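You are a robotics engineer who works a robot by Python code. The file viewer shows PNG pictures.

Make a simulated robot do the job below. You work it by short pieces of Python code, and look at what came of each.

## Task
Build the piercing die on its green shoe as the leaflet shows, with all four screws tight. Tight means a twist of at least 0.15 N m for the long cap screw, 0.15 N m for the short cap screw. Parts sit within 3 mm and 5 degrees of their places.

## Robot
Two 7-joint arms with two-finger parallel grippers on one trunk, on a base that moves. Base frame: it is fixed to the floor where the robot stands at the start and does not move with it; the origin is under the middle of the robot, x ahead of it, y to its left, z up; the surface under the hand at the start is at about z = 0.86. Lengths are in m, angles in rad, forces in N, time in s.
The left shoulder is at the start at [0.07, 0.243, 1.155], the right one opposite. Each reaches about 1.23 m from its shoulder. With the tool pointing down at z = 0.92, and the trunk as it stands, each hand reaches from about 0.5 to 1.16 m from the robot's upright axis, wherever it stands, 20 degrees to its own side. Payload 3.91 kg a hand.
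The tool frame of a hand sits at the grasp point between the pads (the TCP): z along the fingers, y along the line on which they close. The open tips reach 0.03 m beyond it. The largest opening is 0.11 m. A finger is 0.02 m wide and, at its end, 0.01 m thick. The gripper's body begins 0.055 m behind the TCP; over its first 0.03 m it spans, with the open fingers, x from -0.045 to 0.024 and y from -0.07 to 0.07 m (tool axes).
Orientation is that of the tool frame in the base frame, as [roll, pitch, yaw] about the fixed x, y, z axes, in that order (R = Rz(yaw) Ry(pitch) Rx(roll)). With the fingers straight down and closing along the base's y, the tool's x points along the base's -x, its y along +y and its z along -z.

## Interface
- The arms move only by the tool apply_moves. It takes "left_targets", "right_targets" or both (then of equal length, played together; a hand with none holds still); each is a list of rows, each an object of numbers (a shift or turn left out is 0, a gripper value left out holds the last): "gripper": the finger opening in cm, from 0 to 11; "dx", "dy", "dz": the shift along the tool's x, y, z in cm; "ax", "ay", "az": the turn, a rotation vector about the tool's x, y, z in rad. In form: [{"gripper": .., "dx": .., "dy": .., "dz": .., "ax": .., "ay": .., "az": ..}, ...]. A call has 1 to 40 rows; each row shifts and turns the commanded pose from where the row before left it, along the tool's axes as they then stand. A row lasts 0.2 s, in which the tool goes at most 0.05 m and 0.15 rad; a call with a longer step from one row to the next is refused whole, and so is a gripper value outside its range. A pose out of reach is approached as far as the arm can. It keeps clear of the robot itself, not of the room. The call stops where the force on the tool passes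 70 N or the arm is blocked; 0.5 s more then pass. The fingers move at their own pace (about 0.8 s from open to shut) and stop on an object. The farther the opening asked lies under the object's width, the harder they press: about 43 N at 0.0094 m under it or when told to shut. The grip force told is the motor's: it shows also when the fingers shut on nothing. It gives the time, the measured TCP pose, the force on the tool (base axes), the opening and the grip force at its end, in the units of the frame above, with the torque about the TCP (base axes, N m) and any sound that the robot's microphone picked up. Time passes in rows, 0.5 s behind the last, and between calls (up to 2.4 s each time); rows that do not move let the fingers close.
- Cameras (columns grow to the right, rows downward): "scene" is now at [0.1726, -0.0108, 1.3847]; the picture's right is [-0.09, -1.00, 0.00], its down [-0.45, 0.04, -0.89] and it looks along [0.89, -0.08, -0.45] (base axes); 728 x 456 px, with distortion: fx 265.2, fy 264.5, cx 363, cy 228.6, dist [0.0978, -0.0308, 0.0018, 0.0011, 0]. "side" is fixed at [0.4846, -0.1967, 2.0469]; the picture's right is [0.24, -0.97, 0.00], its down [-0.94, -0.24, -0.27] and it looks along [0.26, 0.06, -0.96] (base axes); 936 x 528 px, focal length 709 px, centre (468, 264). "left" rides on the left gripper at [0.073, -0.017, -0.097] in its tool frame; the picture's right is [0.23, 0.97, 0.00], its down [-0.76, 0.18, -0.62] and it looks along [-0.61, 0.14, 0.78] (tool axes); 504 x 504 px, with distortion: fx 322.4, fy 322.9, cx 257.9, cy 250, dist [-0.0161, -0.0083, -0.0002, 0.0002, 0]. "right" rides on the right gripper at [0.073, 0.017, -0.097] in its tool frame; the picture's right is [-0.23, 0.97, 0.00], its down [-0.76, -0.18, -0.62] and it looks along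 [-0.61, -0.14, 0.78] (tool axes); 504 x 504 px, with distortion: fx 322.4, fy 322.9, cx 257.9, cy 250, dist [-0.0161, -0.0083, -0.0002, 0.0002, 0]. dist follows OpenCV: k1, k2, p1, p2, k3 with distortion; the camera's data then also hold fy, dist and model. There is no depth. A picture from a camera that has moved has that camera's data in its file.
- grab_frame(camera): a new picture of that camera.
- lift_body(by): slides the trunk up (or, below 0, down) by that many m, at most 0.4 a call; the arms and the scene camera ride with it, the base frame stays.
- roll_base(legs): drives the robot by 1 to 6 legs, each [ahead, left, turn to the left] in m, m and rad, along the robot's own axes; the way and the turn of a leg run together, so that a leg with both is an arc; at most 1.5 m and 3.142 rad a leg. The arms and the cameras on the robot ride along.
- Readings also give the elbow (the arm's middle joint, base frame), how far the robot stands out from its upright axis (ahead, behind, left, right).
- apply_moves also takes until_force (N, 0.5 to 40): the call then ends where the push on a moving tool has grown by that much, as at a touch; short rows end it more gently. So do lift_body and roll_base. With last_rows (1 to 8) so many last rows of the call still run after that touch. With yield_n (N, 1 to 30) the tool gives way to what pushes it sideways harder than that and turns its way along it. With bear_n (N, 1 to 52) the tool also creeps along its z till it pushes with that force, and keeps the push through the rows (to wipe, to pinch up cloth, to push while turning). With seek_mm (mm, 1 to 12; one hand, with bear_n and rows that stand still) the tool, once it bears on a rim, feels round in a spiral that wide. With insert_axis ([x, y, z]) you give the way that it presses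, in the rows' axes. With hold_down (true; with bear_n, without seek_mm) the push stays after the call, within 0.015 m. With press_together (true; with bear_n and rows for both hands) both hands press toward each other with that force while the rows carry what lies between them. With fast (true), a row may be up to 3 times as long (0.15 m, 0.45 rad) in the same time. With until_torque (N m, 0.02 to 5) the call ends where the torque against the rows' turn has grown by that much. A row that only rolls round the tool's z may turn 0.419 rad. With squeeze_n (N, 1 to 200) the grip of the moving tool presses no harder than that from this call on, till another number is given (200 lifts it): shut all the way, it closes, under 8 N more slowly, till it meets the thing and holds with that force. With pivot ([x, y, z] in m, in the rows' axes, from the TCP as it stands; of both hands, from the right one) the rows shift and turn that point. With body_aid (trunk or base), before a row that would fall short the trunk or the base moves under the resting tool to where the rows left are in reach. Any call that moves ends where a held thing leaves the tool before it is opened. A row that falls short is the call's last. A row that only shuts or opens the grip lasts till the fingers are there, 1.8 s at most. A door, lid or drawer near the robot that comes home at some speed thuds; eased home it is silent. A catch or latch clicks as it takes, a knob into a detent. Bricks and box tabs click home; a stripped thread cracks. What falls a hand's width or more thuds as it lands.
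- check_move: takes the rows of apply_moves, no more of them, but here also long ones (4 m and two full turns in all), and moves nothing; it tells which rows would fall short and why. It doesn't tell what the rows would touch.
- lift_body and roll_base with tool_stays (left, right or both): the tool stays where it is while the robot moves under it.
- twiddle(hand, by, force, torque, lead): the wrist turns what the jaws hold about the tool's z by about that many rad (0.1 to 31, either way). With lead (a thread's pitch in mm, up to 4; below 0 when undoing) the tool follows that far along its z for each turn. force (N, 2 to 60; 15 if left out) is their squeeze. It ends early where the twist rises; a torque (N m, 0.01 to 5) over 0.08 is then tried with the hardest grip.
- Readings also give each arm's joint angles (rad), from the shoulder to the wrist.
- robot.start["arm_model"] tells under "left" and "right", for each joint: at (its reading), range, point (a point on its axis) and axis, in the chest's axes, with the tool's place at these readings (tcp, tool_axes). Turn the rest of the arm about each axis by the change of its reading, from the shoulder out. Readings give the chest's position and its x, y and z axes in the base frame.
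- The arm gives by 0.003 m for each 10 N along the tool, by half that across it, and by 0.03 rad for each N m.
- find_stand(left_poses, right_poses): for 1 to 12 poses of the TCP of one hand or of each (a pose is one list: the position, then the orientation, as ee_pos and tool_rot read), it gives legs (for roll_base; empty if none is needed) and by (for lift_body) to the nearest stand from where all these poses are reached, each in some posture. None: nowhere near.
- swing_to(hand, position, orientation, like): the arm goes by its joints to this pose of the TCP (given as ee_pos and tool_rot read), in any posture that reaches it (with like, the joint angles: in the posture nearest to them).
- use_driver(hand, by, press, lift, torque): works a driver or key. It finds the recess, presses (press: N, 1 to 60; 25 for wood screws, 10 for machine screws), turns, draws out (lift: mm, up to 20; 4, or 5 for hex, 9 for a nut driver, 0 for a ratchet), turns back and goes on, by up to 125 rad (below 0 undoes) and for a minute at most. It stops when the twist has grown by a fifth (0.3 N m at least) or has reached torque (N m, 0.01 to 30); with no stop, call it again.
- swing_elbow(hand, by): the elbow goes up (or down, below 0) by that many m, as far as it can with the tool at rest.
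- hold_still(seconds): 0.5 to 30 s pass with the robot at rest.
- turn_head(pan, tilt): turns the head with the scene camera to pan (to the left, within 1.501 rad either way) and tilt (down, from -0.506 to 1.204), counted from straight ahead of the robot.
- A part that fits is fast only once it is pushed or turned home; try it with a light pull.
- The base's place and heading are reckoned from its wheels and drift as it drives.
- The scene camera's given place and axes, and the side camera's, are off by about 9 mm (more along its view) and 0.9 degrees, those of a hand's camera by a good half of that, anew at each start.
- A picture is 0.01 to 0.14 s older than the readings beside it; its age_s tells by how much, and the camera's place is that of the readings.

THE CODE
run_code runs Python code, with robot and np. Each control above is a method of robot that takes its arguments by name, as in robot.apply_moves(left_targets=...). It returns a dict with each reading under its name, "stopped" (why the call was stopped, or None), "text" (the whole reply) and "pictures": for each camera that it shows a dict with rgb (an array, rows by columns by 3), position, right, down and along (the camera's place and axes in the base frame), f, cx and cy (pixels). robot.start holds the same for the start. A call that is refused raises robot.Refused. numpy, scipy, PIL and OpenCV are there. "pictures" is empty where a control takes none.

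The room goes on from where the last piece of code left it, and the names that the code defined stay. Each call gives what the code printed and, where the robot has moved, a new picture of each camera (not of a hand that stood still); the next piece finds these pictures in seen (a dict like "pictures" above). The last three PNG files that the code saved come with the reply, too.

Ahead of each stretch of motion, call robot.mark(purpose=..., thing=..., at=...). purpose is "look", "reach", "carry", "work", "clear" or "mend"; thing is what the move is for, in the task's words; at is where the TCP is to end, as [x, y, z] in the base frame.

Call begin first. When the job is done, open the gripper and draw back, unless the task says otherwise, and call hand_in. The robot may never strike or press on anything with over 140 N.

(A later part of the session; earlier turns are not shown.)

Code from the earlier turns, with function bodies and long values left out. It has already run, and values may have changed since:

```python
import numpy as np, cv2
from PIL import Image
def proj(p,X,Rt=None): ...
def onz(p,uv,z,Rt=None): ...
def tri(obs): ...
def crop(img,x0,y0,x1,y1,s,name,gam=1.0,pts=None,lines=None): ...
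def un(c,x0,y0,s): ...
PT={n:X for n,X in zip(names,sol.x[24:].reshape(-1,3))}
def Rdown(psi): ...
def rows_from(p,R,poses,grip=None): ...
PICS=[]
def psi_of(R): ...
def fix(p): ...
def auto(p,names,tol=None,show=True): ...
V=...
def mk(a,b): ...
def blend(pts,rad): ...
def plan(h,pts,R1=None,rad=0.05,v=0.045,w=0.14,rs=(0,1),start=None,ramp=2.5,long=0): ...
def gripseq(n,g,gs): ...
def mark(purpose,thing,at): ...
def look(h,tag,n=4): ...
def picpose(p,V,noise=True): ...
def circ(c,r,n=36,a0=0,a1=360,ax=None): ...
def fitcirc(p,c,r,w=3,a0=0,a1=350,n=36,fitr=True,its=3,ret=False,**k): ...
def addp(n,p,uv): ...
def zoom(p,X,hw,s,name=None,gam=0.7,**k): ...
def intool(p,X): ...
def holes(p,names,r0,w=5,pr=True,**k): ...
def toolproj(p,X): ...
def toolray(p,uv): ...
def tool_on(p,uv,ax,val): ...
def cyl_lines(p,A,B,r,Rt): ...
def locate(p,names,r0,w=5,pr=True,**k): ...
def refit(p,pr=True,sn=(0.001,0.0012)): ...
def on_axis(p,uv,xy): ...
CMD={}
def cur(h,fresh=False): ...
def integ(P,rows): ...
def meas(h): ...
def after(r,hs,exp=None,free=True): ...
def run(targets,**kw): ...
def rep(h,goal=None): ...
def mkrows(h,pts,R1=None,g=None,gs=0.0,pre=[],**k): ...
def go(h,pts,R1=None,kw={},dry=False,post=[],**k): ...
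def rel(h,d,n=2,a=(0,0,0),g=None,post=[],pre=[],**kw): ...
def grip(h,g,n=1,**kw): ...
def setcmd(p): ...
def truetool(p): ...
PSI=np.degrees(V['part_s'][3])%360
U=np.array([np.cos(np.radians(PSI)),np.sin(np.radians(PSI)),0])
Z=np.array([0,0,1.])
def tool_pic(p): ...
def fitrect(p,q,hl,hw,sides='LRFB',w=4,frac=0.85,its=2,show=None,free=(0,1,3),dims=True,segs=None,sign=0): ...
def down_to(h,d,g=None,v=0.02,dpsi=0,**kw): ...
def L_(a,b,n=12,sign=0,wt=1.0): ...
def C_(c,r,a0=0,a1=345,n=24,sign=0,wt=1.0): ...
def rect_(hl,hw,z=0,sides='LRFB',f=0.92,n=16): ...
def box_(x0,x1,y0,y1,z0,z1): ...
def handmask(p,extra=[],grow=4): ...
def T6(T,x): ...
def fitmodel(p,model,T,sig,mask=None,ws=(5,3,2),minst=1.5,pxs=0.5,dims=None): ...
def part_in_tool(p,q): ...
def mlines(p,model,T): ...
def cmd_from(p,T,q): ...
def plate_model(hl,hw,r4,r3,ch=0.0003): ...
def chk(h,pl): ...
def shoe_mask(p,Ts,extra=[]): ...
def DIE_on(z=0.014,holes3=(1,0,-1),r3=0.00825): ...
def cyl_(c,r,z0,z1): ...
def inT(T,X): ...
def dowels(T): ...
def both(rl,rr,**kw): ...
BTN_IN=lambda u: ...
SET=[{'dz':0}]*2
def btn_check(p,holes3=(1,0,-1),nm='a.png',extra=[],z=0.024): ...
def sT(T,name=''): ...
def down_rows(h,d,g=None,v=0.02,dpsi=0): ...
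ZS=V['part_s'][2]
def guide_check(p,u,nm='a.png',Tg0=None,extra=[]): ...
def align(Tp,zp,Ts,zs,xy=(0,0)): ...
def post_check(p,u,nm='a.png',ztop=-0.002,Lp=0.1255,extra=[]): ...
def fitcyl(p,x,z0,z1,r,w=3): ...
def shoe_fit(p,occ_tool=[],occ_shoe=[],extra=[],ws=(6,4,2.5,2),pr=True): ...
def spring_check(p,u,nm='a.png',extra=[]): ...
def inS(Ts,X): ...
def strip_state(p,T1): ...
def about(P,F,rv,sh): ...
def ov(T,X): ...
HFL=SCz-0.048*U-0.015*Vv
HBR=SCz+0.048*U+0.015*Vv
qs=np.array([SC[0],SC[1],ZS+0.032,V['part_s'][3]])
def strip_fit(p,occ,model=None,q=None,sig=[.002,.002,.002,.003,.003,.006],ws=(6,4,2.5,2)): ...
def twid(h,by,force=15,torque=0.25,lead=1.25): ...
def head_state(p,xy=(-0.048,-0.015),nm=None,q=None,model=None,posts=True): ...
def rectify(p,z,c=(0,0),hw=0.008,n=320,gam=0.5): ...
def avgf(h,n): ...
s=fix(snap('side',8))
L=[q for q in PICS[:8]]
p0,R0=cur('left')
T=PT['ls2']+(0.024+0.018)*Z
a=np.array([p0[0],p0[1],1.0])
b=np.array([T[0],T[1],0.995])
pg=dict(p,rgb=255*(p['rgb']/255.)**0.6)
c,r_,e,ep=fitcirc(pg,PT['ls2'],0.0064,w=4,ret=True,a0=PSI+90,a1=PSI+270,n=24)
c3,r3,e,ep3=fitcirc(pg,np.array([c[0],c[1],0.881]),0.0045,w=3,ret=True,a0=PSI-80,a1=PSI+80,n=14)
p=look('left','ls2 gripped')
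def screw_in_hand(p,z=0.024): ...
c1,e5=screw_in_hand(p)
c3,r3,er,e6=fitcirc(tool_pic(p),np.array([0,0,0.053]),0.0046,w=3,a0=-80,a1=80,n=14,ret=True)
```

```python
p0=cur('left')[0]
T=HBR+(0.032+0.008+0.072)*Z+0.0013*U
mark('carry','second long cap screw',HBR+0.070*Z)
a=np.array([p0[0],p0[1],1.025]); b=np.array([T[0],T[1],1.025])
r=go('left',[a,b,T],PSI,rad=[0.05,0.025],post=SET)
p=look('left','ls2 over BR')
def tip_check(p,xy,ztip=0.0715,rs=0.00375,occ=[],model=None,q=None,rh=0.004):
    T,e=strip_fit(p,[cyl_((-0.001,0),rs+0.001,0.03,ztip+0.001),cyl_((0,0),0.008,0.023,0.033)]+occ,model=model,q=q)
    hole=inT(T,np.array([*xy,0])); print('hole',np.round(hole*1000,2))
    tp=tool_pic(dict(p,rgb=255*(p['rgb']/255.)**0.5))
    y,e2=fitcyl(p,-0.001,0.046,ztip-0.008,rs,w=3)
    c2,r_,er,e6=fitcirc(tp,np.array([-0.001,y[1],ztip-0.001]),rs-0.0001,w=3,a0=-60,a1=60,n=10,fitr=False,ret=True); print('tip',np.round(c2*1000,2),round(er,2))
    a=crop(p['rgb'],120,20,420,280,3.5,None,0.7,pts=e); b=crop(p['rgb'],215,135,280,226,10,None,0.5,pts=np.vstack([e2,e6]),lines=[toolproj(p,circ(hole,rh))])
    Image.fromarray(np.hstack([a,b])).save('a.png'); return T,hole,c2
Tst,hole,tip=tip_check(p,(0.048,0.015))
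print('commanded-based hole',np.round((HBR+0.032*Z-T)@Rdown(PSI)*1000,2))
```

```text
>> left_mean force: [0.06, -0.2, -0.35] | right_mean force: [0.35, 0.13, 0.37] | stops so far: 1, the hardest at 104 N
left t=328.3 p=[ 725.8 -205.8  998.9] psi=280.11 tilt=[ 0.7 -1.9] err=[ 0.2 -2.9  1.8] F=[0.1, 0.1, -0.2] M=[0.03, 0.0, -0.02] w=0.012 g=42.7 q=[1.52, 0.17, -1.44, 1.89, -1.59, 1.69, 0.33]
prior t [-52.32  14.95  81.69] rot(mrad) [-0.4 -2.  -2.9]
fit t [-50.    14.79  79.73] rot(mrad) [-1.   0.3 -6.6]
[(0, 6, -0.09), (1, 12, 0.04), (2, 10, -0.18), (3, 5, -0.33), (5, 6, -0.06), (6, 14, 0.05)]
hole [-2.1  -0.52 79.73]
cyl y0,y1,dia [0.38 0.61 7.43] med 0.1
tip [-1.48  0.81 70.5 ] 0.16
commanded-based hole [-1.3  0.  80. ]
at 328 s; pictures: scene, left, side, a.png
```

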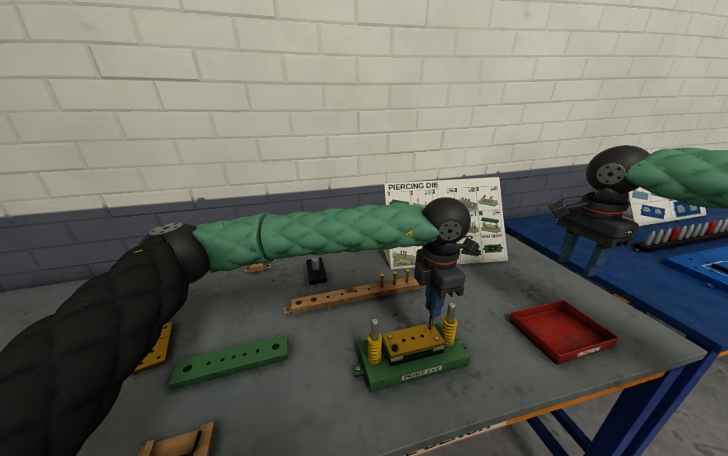

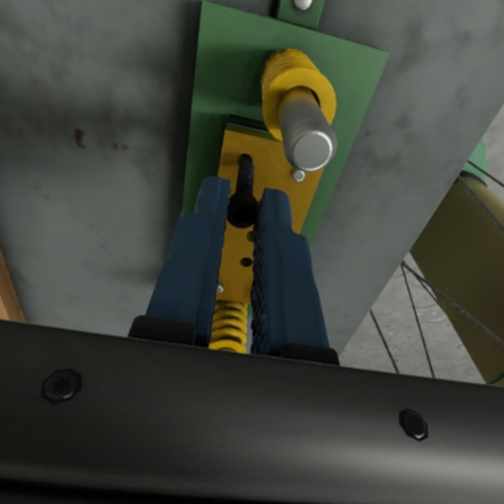

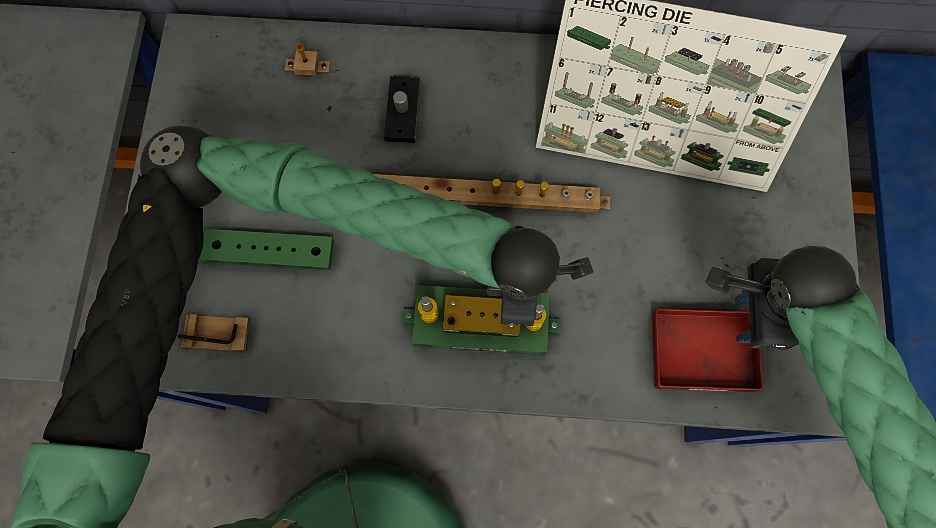

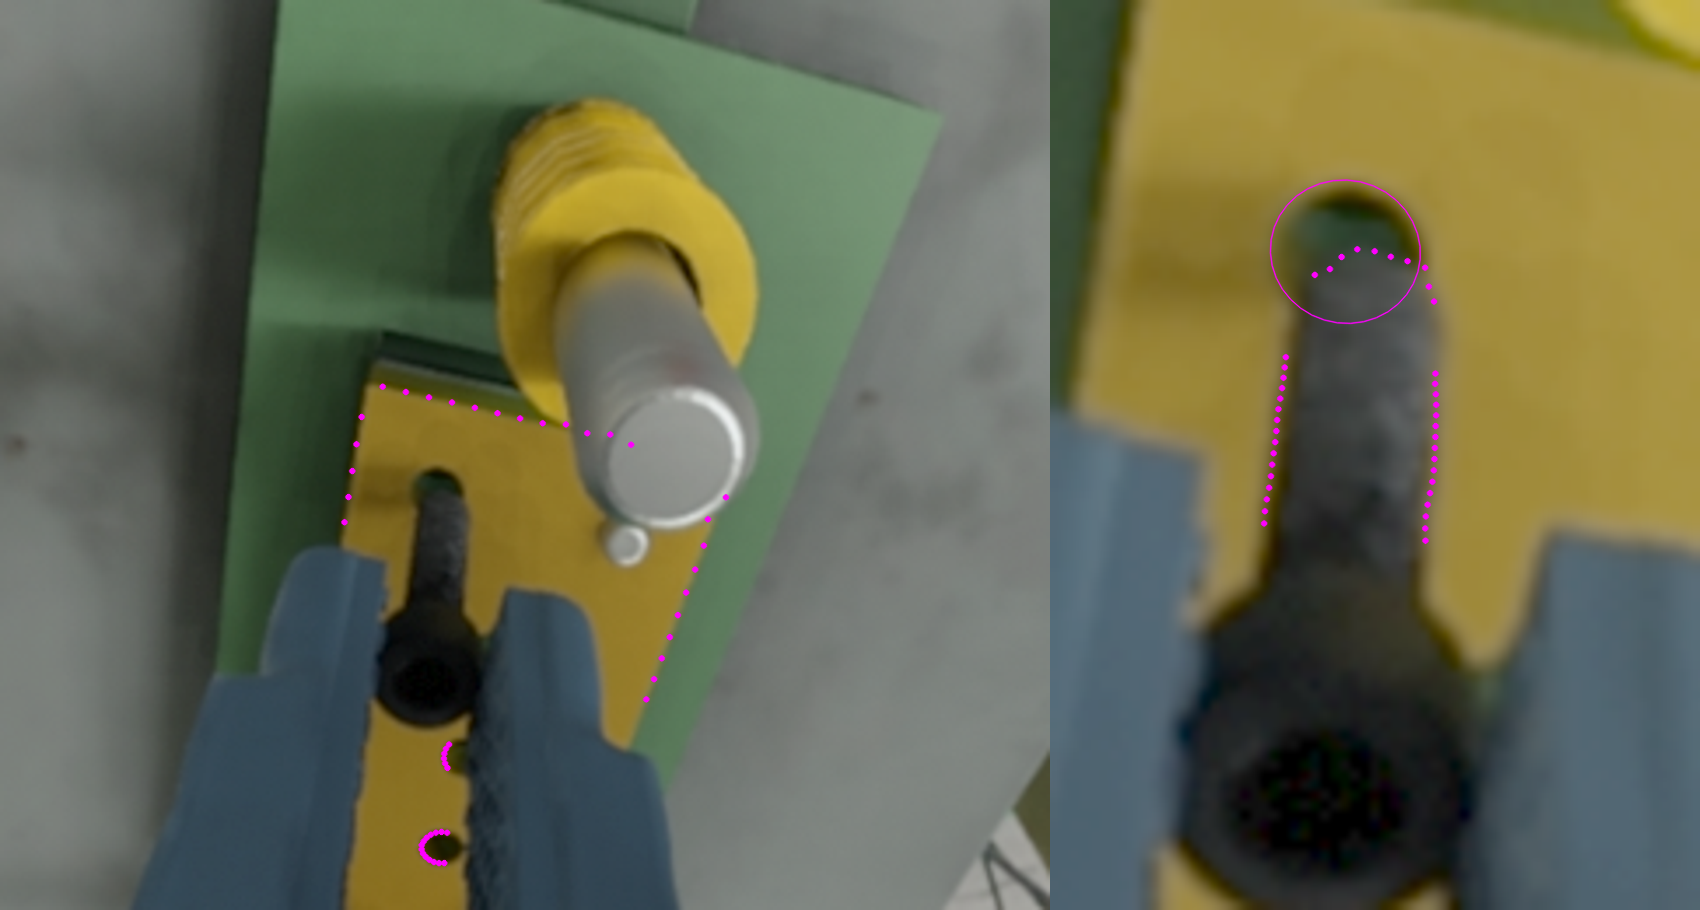

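```python
r=rel('left',[-0.0003,-0.001,0.005],3,post=SET)
p=look('left','ls2 over BR 2')
Tst,hole,tip=tip_check(p,(0.048,0.015))
```

```text
>> left_mean force: [-0.06, -0.02, -0.4] | right_mean force: [-0.47, 0.09, -0.08] | stops so far: 1, the hardest at 104 N
left t=329.3 p=[ 726.1 -205.4  993.4] psi=280.01 tilt=[-0.1 -1.3] err=[-0.5 -1.8  0.5] F=[-0.4, -0.3, -0.3] M=[-0.01, 0.01, 0.0] w=0.012 g=43.0 q=[1.52, 0.17, -1.45, 1.89, -1.59, 1.69, 0.32]
prior t [-51.87  15.3   76.2 ] rot(mrad) [ 0.3 -1.3 -4.6]
fit t [-48.72  15.85  74.68] rot(mrad) [-0.5  1.5 -5.2]
[(0, 6, -0.07), (1, 13, 0.06), (2, 9, -0.19), (3, 5, -0.38), (5, 2, 0.12), (6, 12, 0.09)]
hole [-0.8   0.6  74.62]
cyl y0,y1,dia [0.4  0.59 7.45] med 0.09
tip [ 0.79  0.63 70.5 ] 0.04
at 329 s; pictures: scene, left, side, a.png
```

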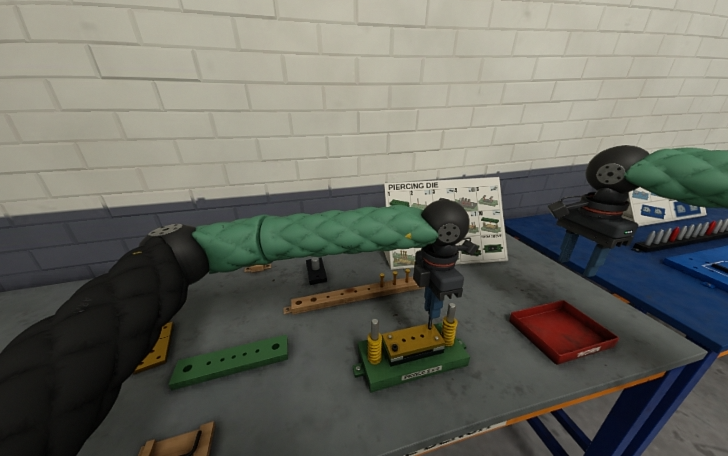

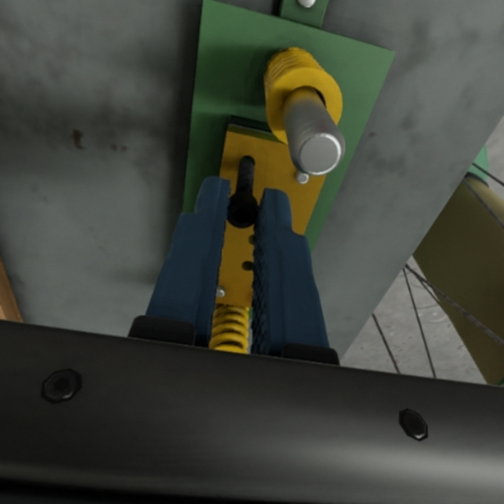

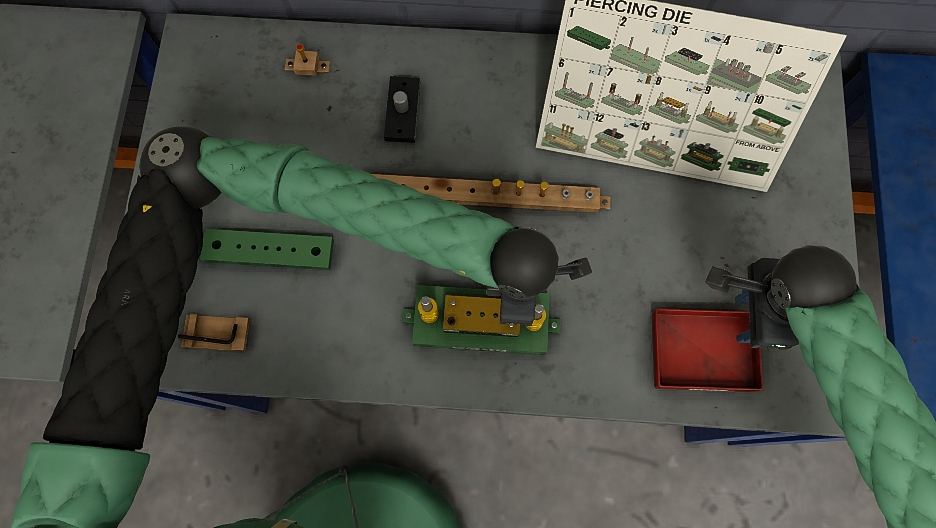

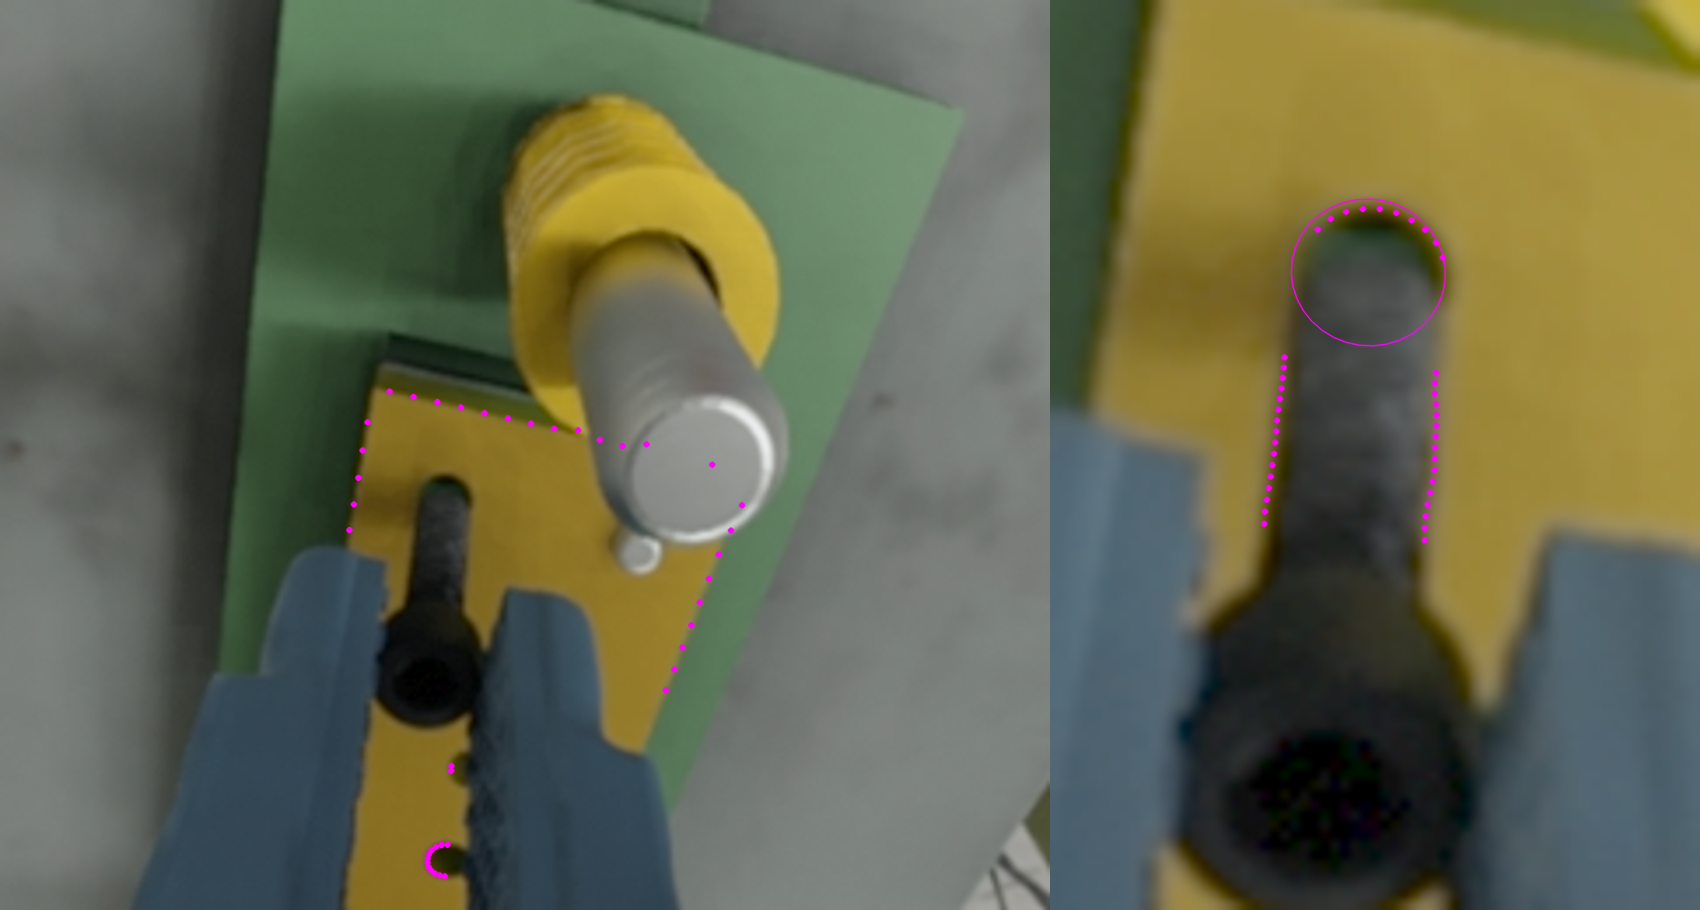

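```python
r=rel('left',[0.0001,0,0.0415],14,until_force=4)
print(r['stopped'], (meas('left')[0][2]-ZS)*1000)
p=look('left','ls2 in BR')
Tst,e=strip_fit(p,[cyl_((-0.001,0),0.008,0.023,0.036)]+[inT(part_in_tool(p,qs),cyl_((0.087,0),0.012,0,0.073))]); hole=inT(Tst,np.array([0.048,0.015,0])); print('hole',np.round(hole*1000,2))
c1,e5=screw_in_hand(p)
crop(p['rgb'],150,80,400,330,4,'a.png',0.6,pts=np.vstack([e,e5]));
```

```text
>> stops so far: 1, the hardest at 104 N | stopped in row 14 (left hand): the force on the tool changed by as much as was asked; the commanded pose now lies on the row's line, as far along as the tool got
left t=332.7 p=[ 725.8 -202.3  954.7] psi=280.01 tilt=[-0.2 -1.6] err=[-0.8  1.6  3.3] F=[0.0, -0.7, -1.6] M=[-0.03, 0.03, -0.02] w=0.012 g=43.2 q=[1.48, 0.17, -1.49, 1.9, -1.64, 1.66, 0.32]
stopped in row 14 (left hand): the force on the tool changed by as much as was asked; the commanded pose now lies on the row's line, as far along as the tool got 69.5456088220141
prior t [-48.75  15.53  37.48] rot(mrad) [ 0.5 -1.5 -4.6]
fit t [-48.43  15.05  37.11] rot(mrad) [ 0.5 -1.5 -3.5]
[(1, 7, 0.01), (5, 5, 0.01), (6, 14, 0.1)]
hole [-0.48 -0.12 37.17]
head top [-1.05 -0.   24.  ] 0.06
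at 333 s; pictures: scene, left, side, a.png
```

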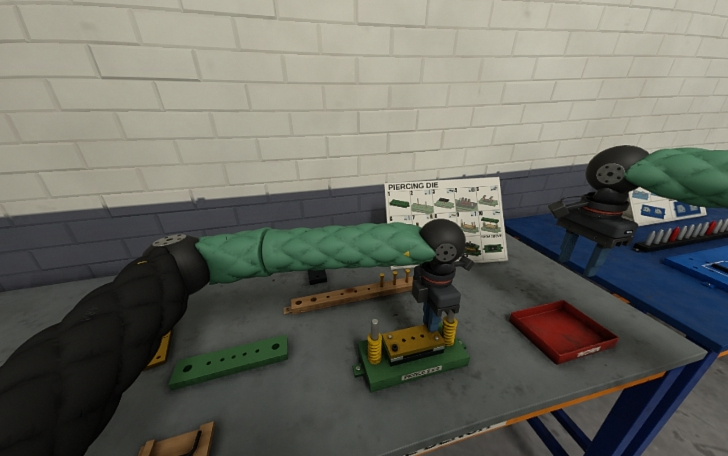

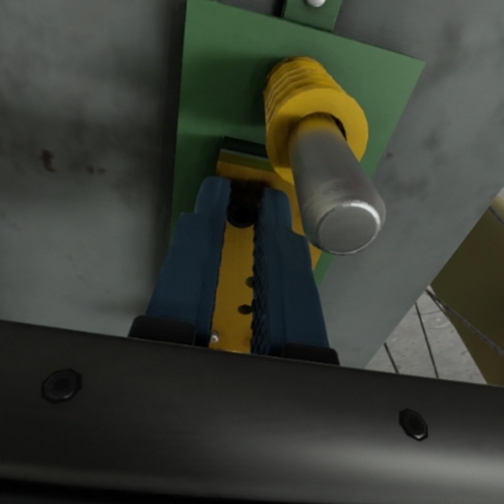

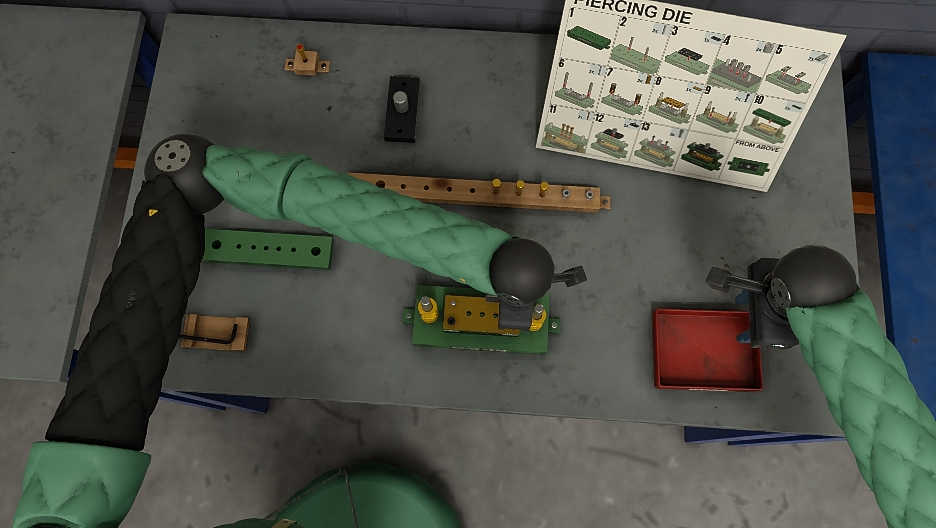

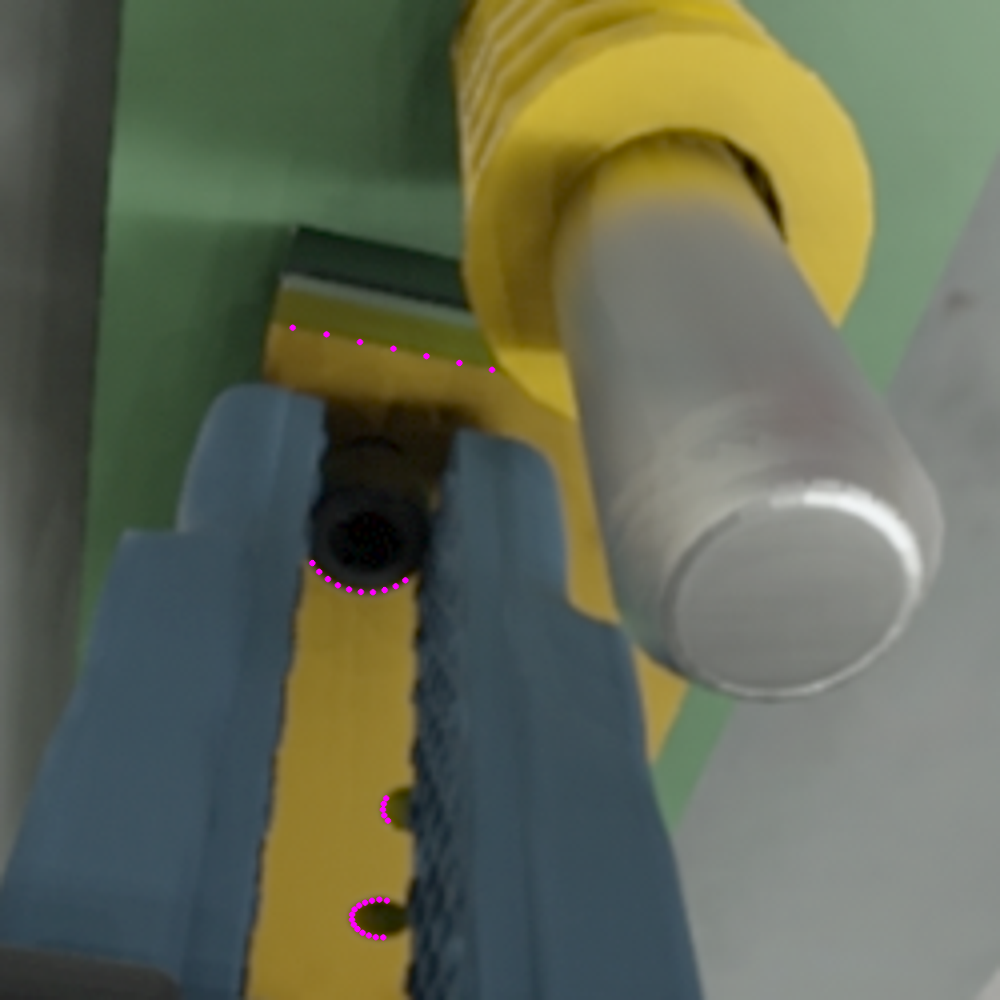

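```python
mark('work','second long cap screw',HBR+0.065*Z)
r=run({'left':[{'gripper':1.8},{'dx':-0.08}]})
r=twid('left',31,force=43)
print(r['stopped'],(meas('left')[0][2]-ZS)*1000)
p=look('left','ls2 twiddled')
crop(p['rgb'],175,120,325,270,6,'a.png',0.5);
```

```text
>> stops so far: 1, the hardest at 104 N
left t=333.5 p=[ 726.5 -202.8  956. ] psi=280.07 tilt=[-1.7  0.7] err=[0.1 0.3 1.3] F=[-0.3, -0.2, 0.2] M=[0.03, 0.02, -0.01] w=0.0182 g=0.1 q=[1.48, 0.18, -1.49, 1.9, -1.64, 1.66, 0.32]
  >> left_mean force: [-0.1, -0.22, -0.22] | right_mean force: [0.06, -0.05, 0.18] | stops so far: 1, the hardest at 104 N | fingers rolled: 21.817 | strokes: 8
left t=401.0 p=[ 725.3 -201.8  950.2] psi=109.31 tilt=[-5.5 -1.4] F=[0.1, -0.2, 0.4] M=[-0.01, 0.01, 0.0] w=0.0199 g=0.1 q=[1.53, 0.18, -1.54, 1.9, -1.61, 1.6, -2.66]
None 65.02069469751038
at 401 s; pictures: scene, left, side, a.png
```

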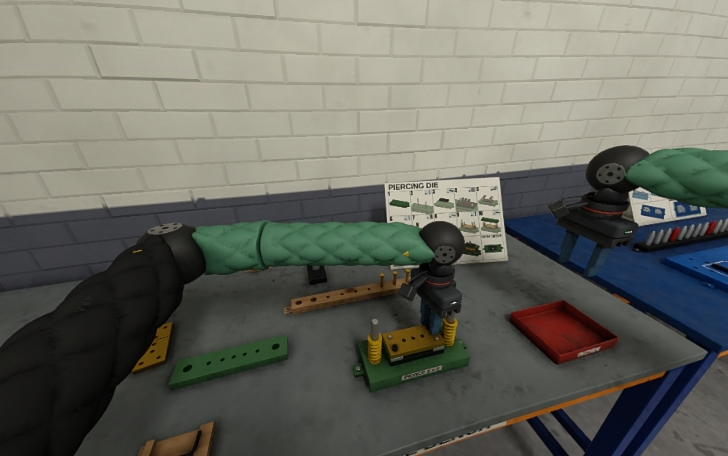

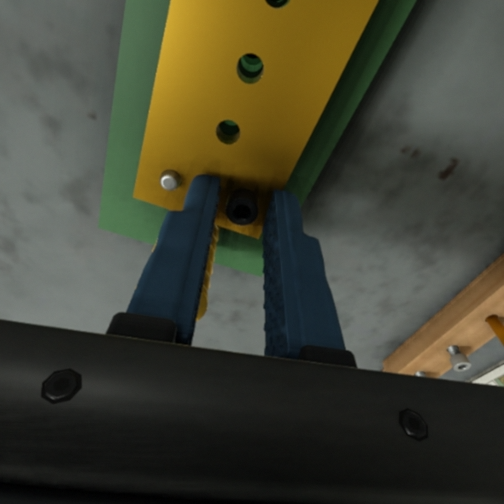

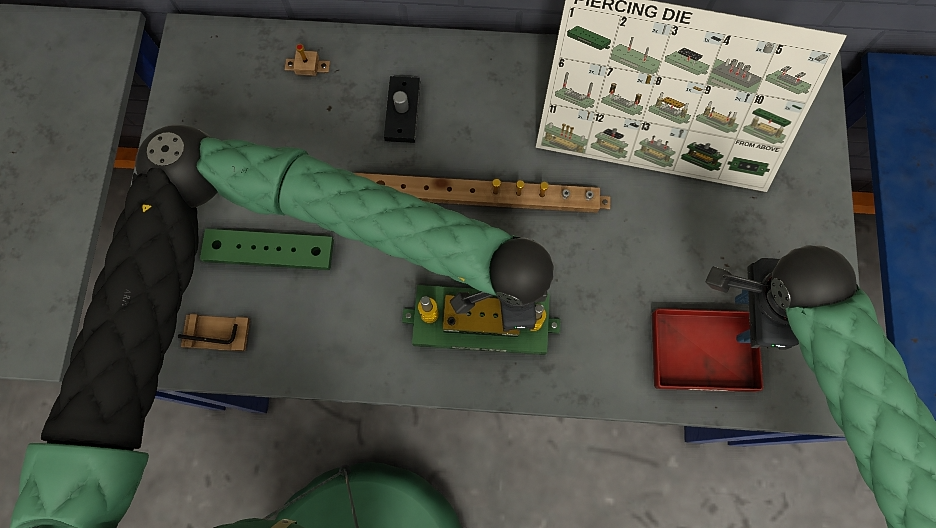

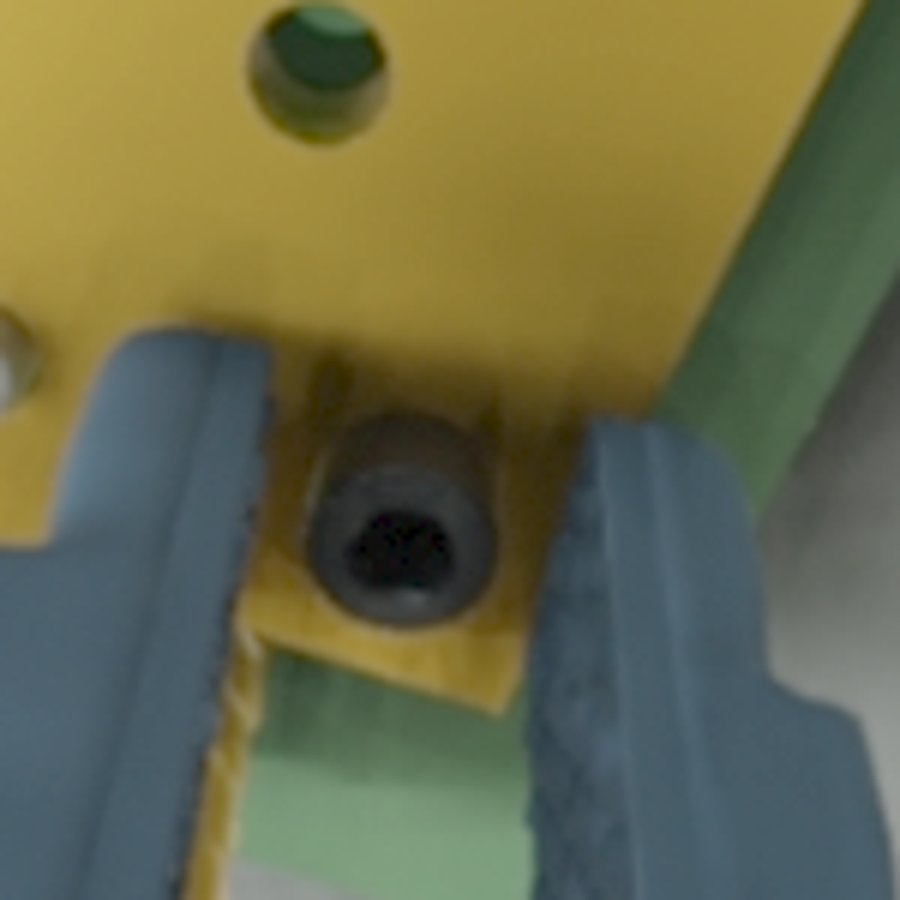

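```python
head_state(p,(0.048,0.015),'a.png')
r=run({'left':[dict(az=-0.2)]+[dict(az=-0.415)]*6+[dict(az=-0.25)]})
r=twid('left',9,force=43)
print(r['stopped'],(meas('left')[0][2]-ZS)*1000)
p=look('left','ls2 twiddled 2')
head_state(p,(0.048,0.015),'b.png');
```

```text
prior t [49.94 -7.07 33.08] rot(mrad) [ -5.7  -0.  157.7]
fit t [49.99 -7.39 33.02] rot(mrad) [ -5.7  -0.1 159.8]
[(2, 15, 0.0)]
hole [ 0.22 -0.22 32.95]
head top @24.5 [ 0.05 -0.1  24.5 ] 12.71 0.03
head foot @plate [-0.66 -0.05 32.95] 0.12
  top over plate if axis at hole 8.73
  top over plate if axis at foot 7.29
  >> stops so far: 1, the hardest at 104 N
left t=403.1 p=[ 726.  -202.6  950.6] psi=277.98 tilt=[-6.9 -3.7] err=[ 0.6 -0.8  0.5] F=[-0.3, 0.2, -0.3] M=[0.0, 0.01, -0.01] w=0.0199 g=0.1 q=[1.48, 0.18, -1.5, 1.9, -1.64, 1.64, 0.28]
  >> left_mean force: [-0.41, 0.02, 0.0] | right_mean force: [0.13, 0.12, -0.19] | stops so far: 1, the hardest at 104 N | fingers rolled: 3.299 | strokes: 4 | stopped: it turns too hard, or the strokes slip, at about 0.20 N m
left t=428.0 p=[ 725.5 -202.7  953.4] psi=277.74 tilt=[-7.5 -0.9] F=[1.0, 1.3, -0.7] M=[-0.01, 0.03, -0.04] w=0.0195 g=0.0 q=[1.49, 0.18, -1.5, 1.9, -1.63, 1.64, 0.28]
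it turns too hard, or the strokes slip, at about 0.20 N m 68.28763633070034
prior t [-48.43  16.87  36.42] rot(mrad) [  7.5   0.3 -44.1]
fit t [-46.47  16.94  34.66] rot(mrad) [  7.4   0.  -41.2]
[(1, 5, -0.06), (4, 2, 0.07), (5, 12, 0.02), (6, 23, 0.12)]
hole [ 0.87 -0.02 34.54]
head top @24.5 [ 1.12  0.01 24.5 ] 12.21 0.04
head foot @plate [-0.59  0.36 34.54] 0.12
  top over plate if axis at hole 9.62
  top over plate if axis at foot 7.2
at 428 s; pictures: scene, left, side, a.png, b.png
```

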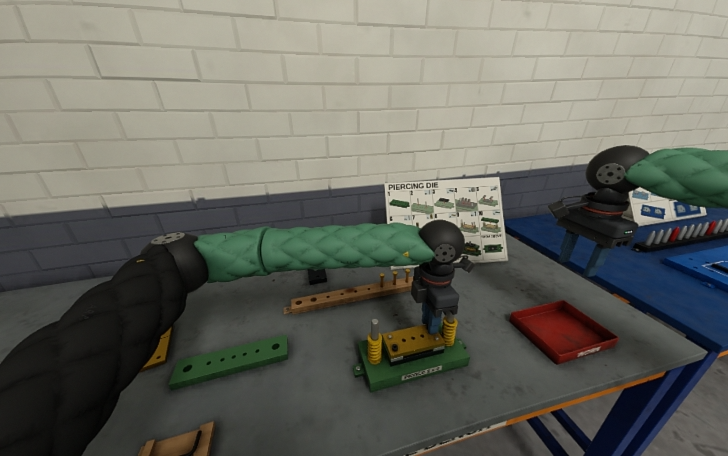

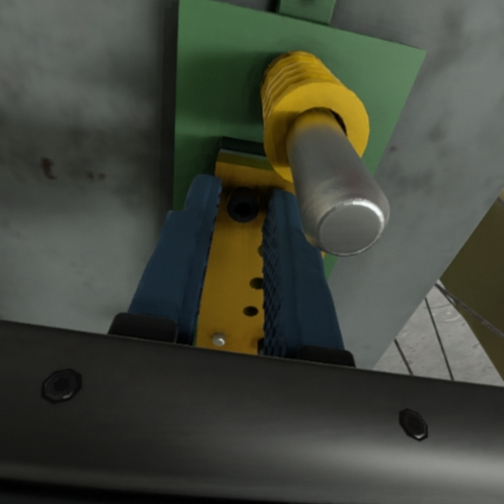

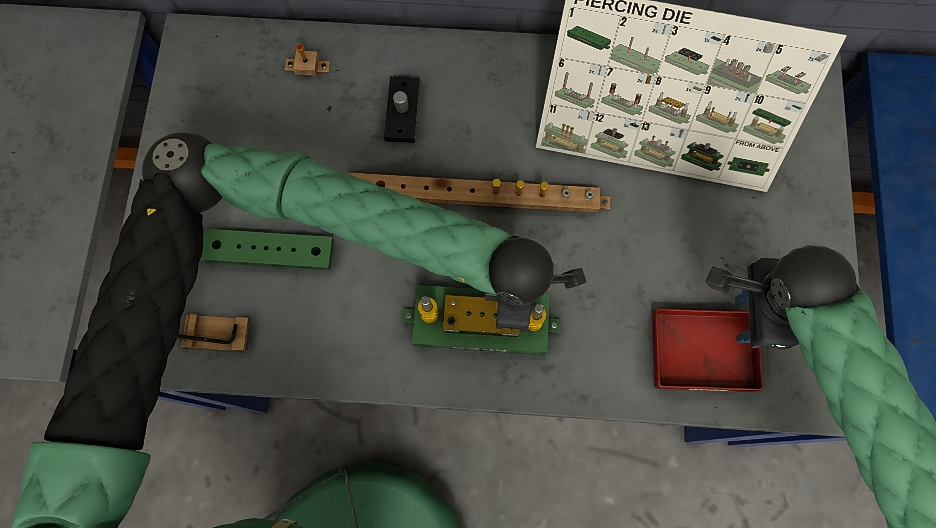

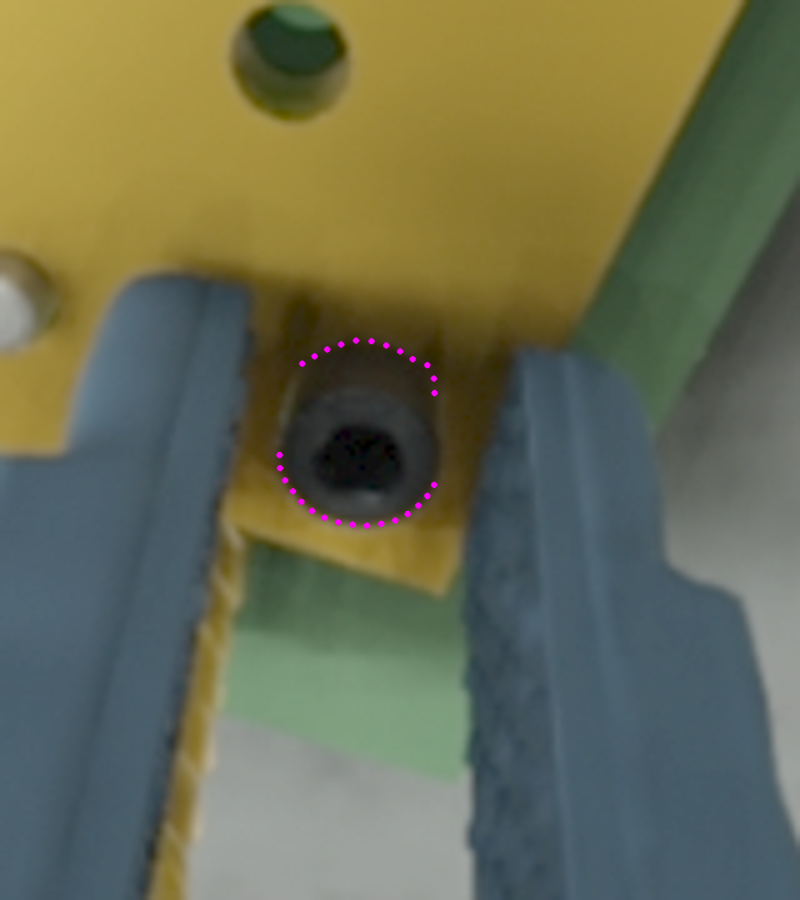

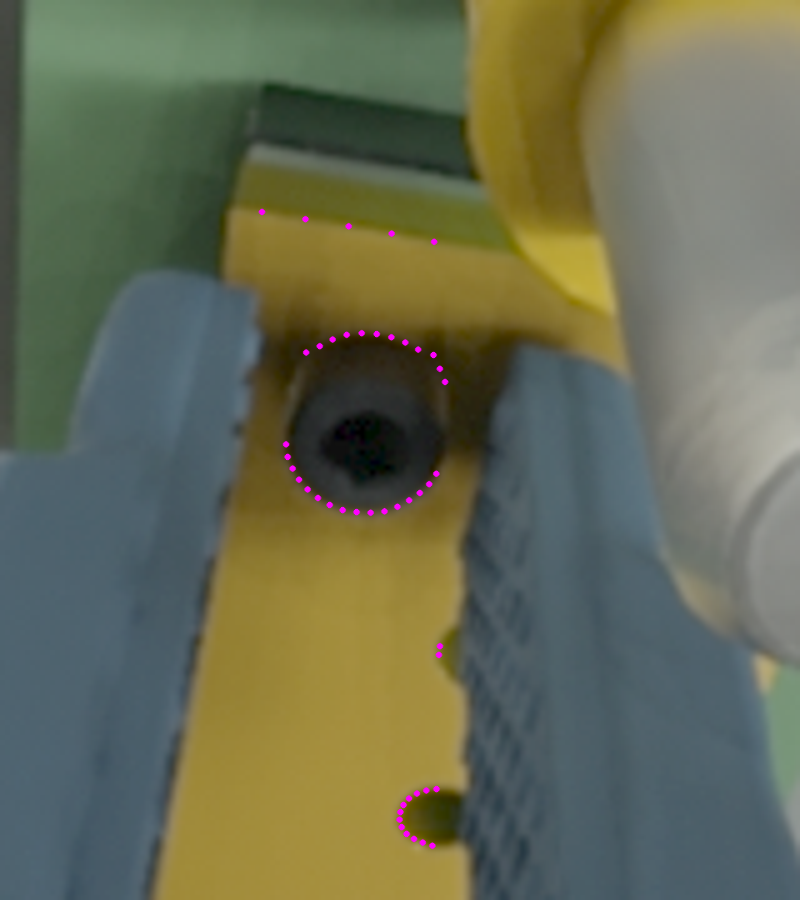

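```python
P69,P72,P50,P5=[fix(PICS[i]) if i in(5,) else PICS[i] for i in(69,72,50,5)]
for q in(P69,P72,P50): q['Rt']=picpose(q,V)
u69=lambda x,y:un((x,y),300,0,4.5); u72=lambda x,y:un((x-918,y),300,20,4.5); u5=lambda x,y:un((x,y),160,325,9); u50=lambda x,y:un((x-900,y),404,237,9); us=lambda x,y:un((x,y),153,295,12)
pts={'dot':[(P69,u69(572,432)),(P72,u72(1720,488)),(P50,u50(1452,348)),(P5,u5(412,424)),(s,us(627,533))],
'tip':[(P69,u69(372,769)),(P72,u72(1424,892)),(P50,u50(1322,632)),(P5,u5(172,482)),(s,us(300,492))],
'short':[(P50,u50(1248,27)),(P5,u5(660,260)),(s,us(996,348))],
'barA_backL':[(P69,u69(139,616)),(P72,u72(1131,706)),(P50,u50(985,568)),(s,us(446,228))],
'barA_backR':[(P69,u69(172,527)),(P72,u72(1174,594)),(P50,u50(990,492)),(s,us(528,230))],
'barA_frontR':[(P69,u69(546,624)),(P72,u72(1655,718)),(P50,u50(1487,447)),(P5,u5(288,527)),(s,us(468,620))],
'base_backL':[(P69,u69(104,660)),(P72,u72(1082,748)),(P50,u50(945,562)),(s,us(399,238))],
'base_frontL':[(P69,u69(446,743)),(P72,u72(1517,845)),(P5,u5(185,577)),(s,us(333,620))]}
KP={}
for n,o in pts.items():
    X=tri(o); KP[n]=X; print(n,np.round(X*1000,1),[np.round(proj(q,X)[0]-uv,1).tolist() for q,uv in o])
zk=KP['tip'][2]
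for n,uv in(('long mid',us(800,558)),('long near tip',us(400,503)),('short mid',us(977,450)),('barB front L',us(938,655)),('barB back L',us(998,266)),('barB front R',us(1085,660))): print(n,np.round(onz(s,uv,zk)*1000,1))
```

```text
dot [555.9 283.7 875.1] [[-0.3, 0.9], [-0.3, -3.4], [0.6, -0.4], [-0.4, -0.1], [-0.3, 0.1]]
tip [550.2 330.9 873.2] [[-0.3, 1.4], [-0.4, -1.8], [0.5, -0.6], [0.0, -0.4], [-0.3, 0.1]]
short [594.1 242.9 873.5] [[0.4, -0.5], [-0.1, 0.0], [-0.2, -0.2]]
barA_backL [591.3 325.7 870.1] [[-0.5, 0.7], [-0.6, -2.4], [0.7, 0.1], [-0.3, -0.0]]
barA_backR [593.7 314.2 869.2] [[-1.5, 0.5], [-1.0, -2.2], [1.2, 0.3], [-0.1, 0.2]]
barA_frontR [539.2 304.3 868.6] [[-0.4, 0.1], [-0.1, -4.1], [0.9, -0.6], [-0.7, -0.2], [-0.6, 0.1]]
base_backL [589.2 335.6 860.2] [[-0.6, 0.9], [-1.0, -2.2], [0.8, 0.3], [-0.0, 0.1]]
base_frontL [535.3 325.2 861. ] [[0.9, 0.3], [-0.4, -2.7], [-0.7, -0.0], [-0.1, -0.0]]
long mid [558.9 259.3 873.2]
long near tip [552.5 316.4 873.2]
short mid [579.4 240.4 873.2]
barB front L [550.7 236.1 873.2]
barB back L [605.  246.2 873.2]
barB front R [555.  216.  873.2]
at 428 s; pictures: none, as the robot has not moved
```

```python
KT=np.array([0.5502,0.3309,0.8723]); PSK=276.9; ka=np.array([np.cos(np.radians(PSK)),np.sin(np.radians(PSK)),0]); kb=np.cross(Z,ka); print(ka,kb)
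GK=KT+0.035*ka+0.023*Z
print(chk('left',[(cur('left')[0]+0.07*Z,PSK),(GK+0.12*Z,PSK),(GK+0.03*Z,PSK),(GK,PSK)]))
def Rax(x,z):
    x=np.array(x,float);z=np.array(z,float); x/=np.linalg.norm(x); z/=np.linalg.norm(z); return np.c_[x,np.cross(z,x),z]
s2=np.sqrt(.5)
RLh=Rax([0,-s2,s2],[0,-s2,-s2]); RRh=Rax([1,0,0],[0,s2,-s2])
def hand_poses(C):
    # C: the key's point held by the left pads
    pl=C-0.023*RLh[:,2]; pr=C+(0.080-0.035)*RLh[:,0]; return pl,pr
for C in([0.66,0.0,1.06],[0.70,0.03,1.08],[0.64,0.05,1.05]):
    pl,pr=hand_poses(np.array(C)); p0,R0=cur('left')
    print(C,robot.check_move(left_targets=rows_from(p0,R0,[(p0+0.07*Z,R0),(GK+0.12*Z,Rdown(PSK)),(GK,Rdown(PSK)),(GK+0.05*Z,Rdown(PSK)),(pl,RLh)]))['text'])
    p0,R0=cur('right')
    print(robot.check_move(right_targets=rows_from(p0,R0,[(pr-0.07*RRh[:,2],RRh),(pr,RRh)]))['text'])
print(robot.start['arm_model']['left'])
```

```text
[ 0.1201 -0.9928  0.    ] [ 0.9928  0.1201 -0.    ]
left hand would fall short: row 2, 3, 4 (row 2: joint 4 at its end (1 is at the shoulder); short by 0.138 m and 0.0 rad; the last pose is in reach with the trunk moved by 0.15 m; with body_aid the robot looks for a place from which the rows are in reach)
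[0.66, 0.0, 1.06] left hand would fall short: row 2, 3, 4, 5 (row 2: joint 4 at its end (1 is at the shoulder); short by 0.138 m and 0.0 rad; another posture of the arm reaches the last pose; with body_aid the robot looks for a place from which the rows are in reach)
right hand would fall short: row 1, 2 (row 1: the arm would meet the other arm; short by 0.177 m and 0.716 rad; the last pose is in reach with the trunk moved by -0.05 m; with body_aid the robot looks for a place from which the rows are in reach)
[0.7, 0.03, 1.08] left hand would fall short: row 2, 3, 4, 5 (row 2: joint 4 at its end (1 is at the shoulder); short by 0.138 m and 0.0 rad; another posture of the arm reaches the last pose; with body_aid the robot looks for a place from which the rows are in reach)
right hand would fall short: row 1, 2 (row 1: the arm would meet the other arm; short by 0.23 m and 0.89 rad; the last pose is in reach with the trunk moved by -0.1 m; with body_aid the robot looks for a place from which the rows are in reach)
[0.64, 0.05, 1.05] left hand would fall short: row 2, 3, 4, 5 (row 2: joint 4 at its end (1 is at the shoulder); short by 0.138 m and 0.0 rad; another posture of the arm reaches the last pose; with body_aid the robot looks for a place from which the rows are in reach)
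right hand would fall short: row 1, 2 (row 1: the arm would meet the other arm; short by 0.206 m and 0.75 rad; the last pose is in reach with the trunk moved by -0.05 m; with body_aid the robot looks for a place from which the rows are in reach)
{'at': [1.5427, 0.93515, -1.07338, 1.95704, -1.40342, 2.01149, -2.08741], 'range': [[-1.15192, 2.96706], [-0.40143, 2.56563], [-2.56563, 2.56563], [0.03491, 2.51327], [-2.86234, 2.86234], [-2.00713, 2.00713], [-3.00197, 3.00197]], 'point': [[0.0604, 0.1564, 0.0012], [0.0604, 0.243, 0.0011], [0.1567, 0.3736, -0.0008], [0.408, 0.6589, 0.0118], [0.5087, 0.5536, 0.0871], [0.6581, 0.2867, 0.2344], [0.6589, 0.2867, 0.1794]], 'axis': [[0.0, -1.0, 0.0005], [0.0198, 0.0005, 0.9998], [-0.5936, -0.8047, 0.0121], [0.3665, -0.2837, -0.8861], [-0.4401, 0.7863, -0.4337], [0.8694, 0.494, 0.0135], [-0.0157, 0.0002, 0.9999]], 'slides': [False, False, False, False, False, False, False], 'tcp': [0.6611, 0.2867, 0.0444], 'tool_axes': [[-0.9999, -0.0001, -0.0157], [-0.0001, 1.0, -0.0002], [0.0157, -0.0002, -0.9999]]}
at 428 s; pictures: scene, side
```

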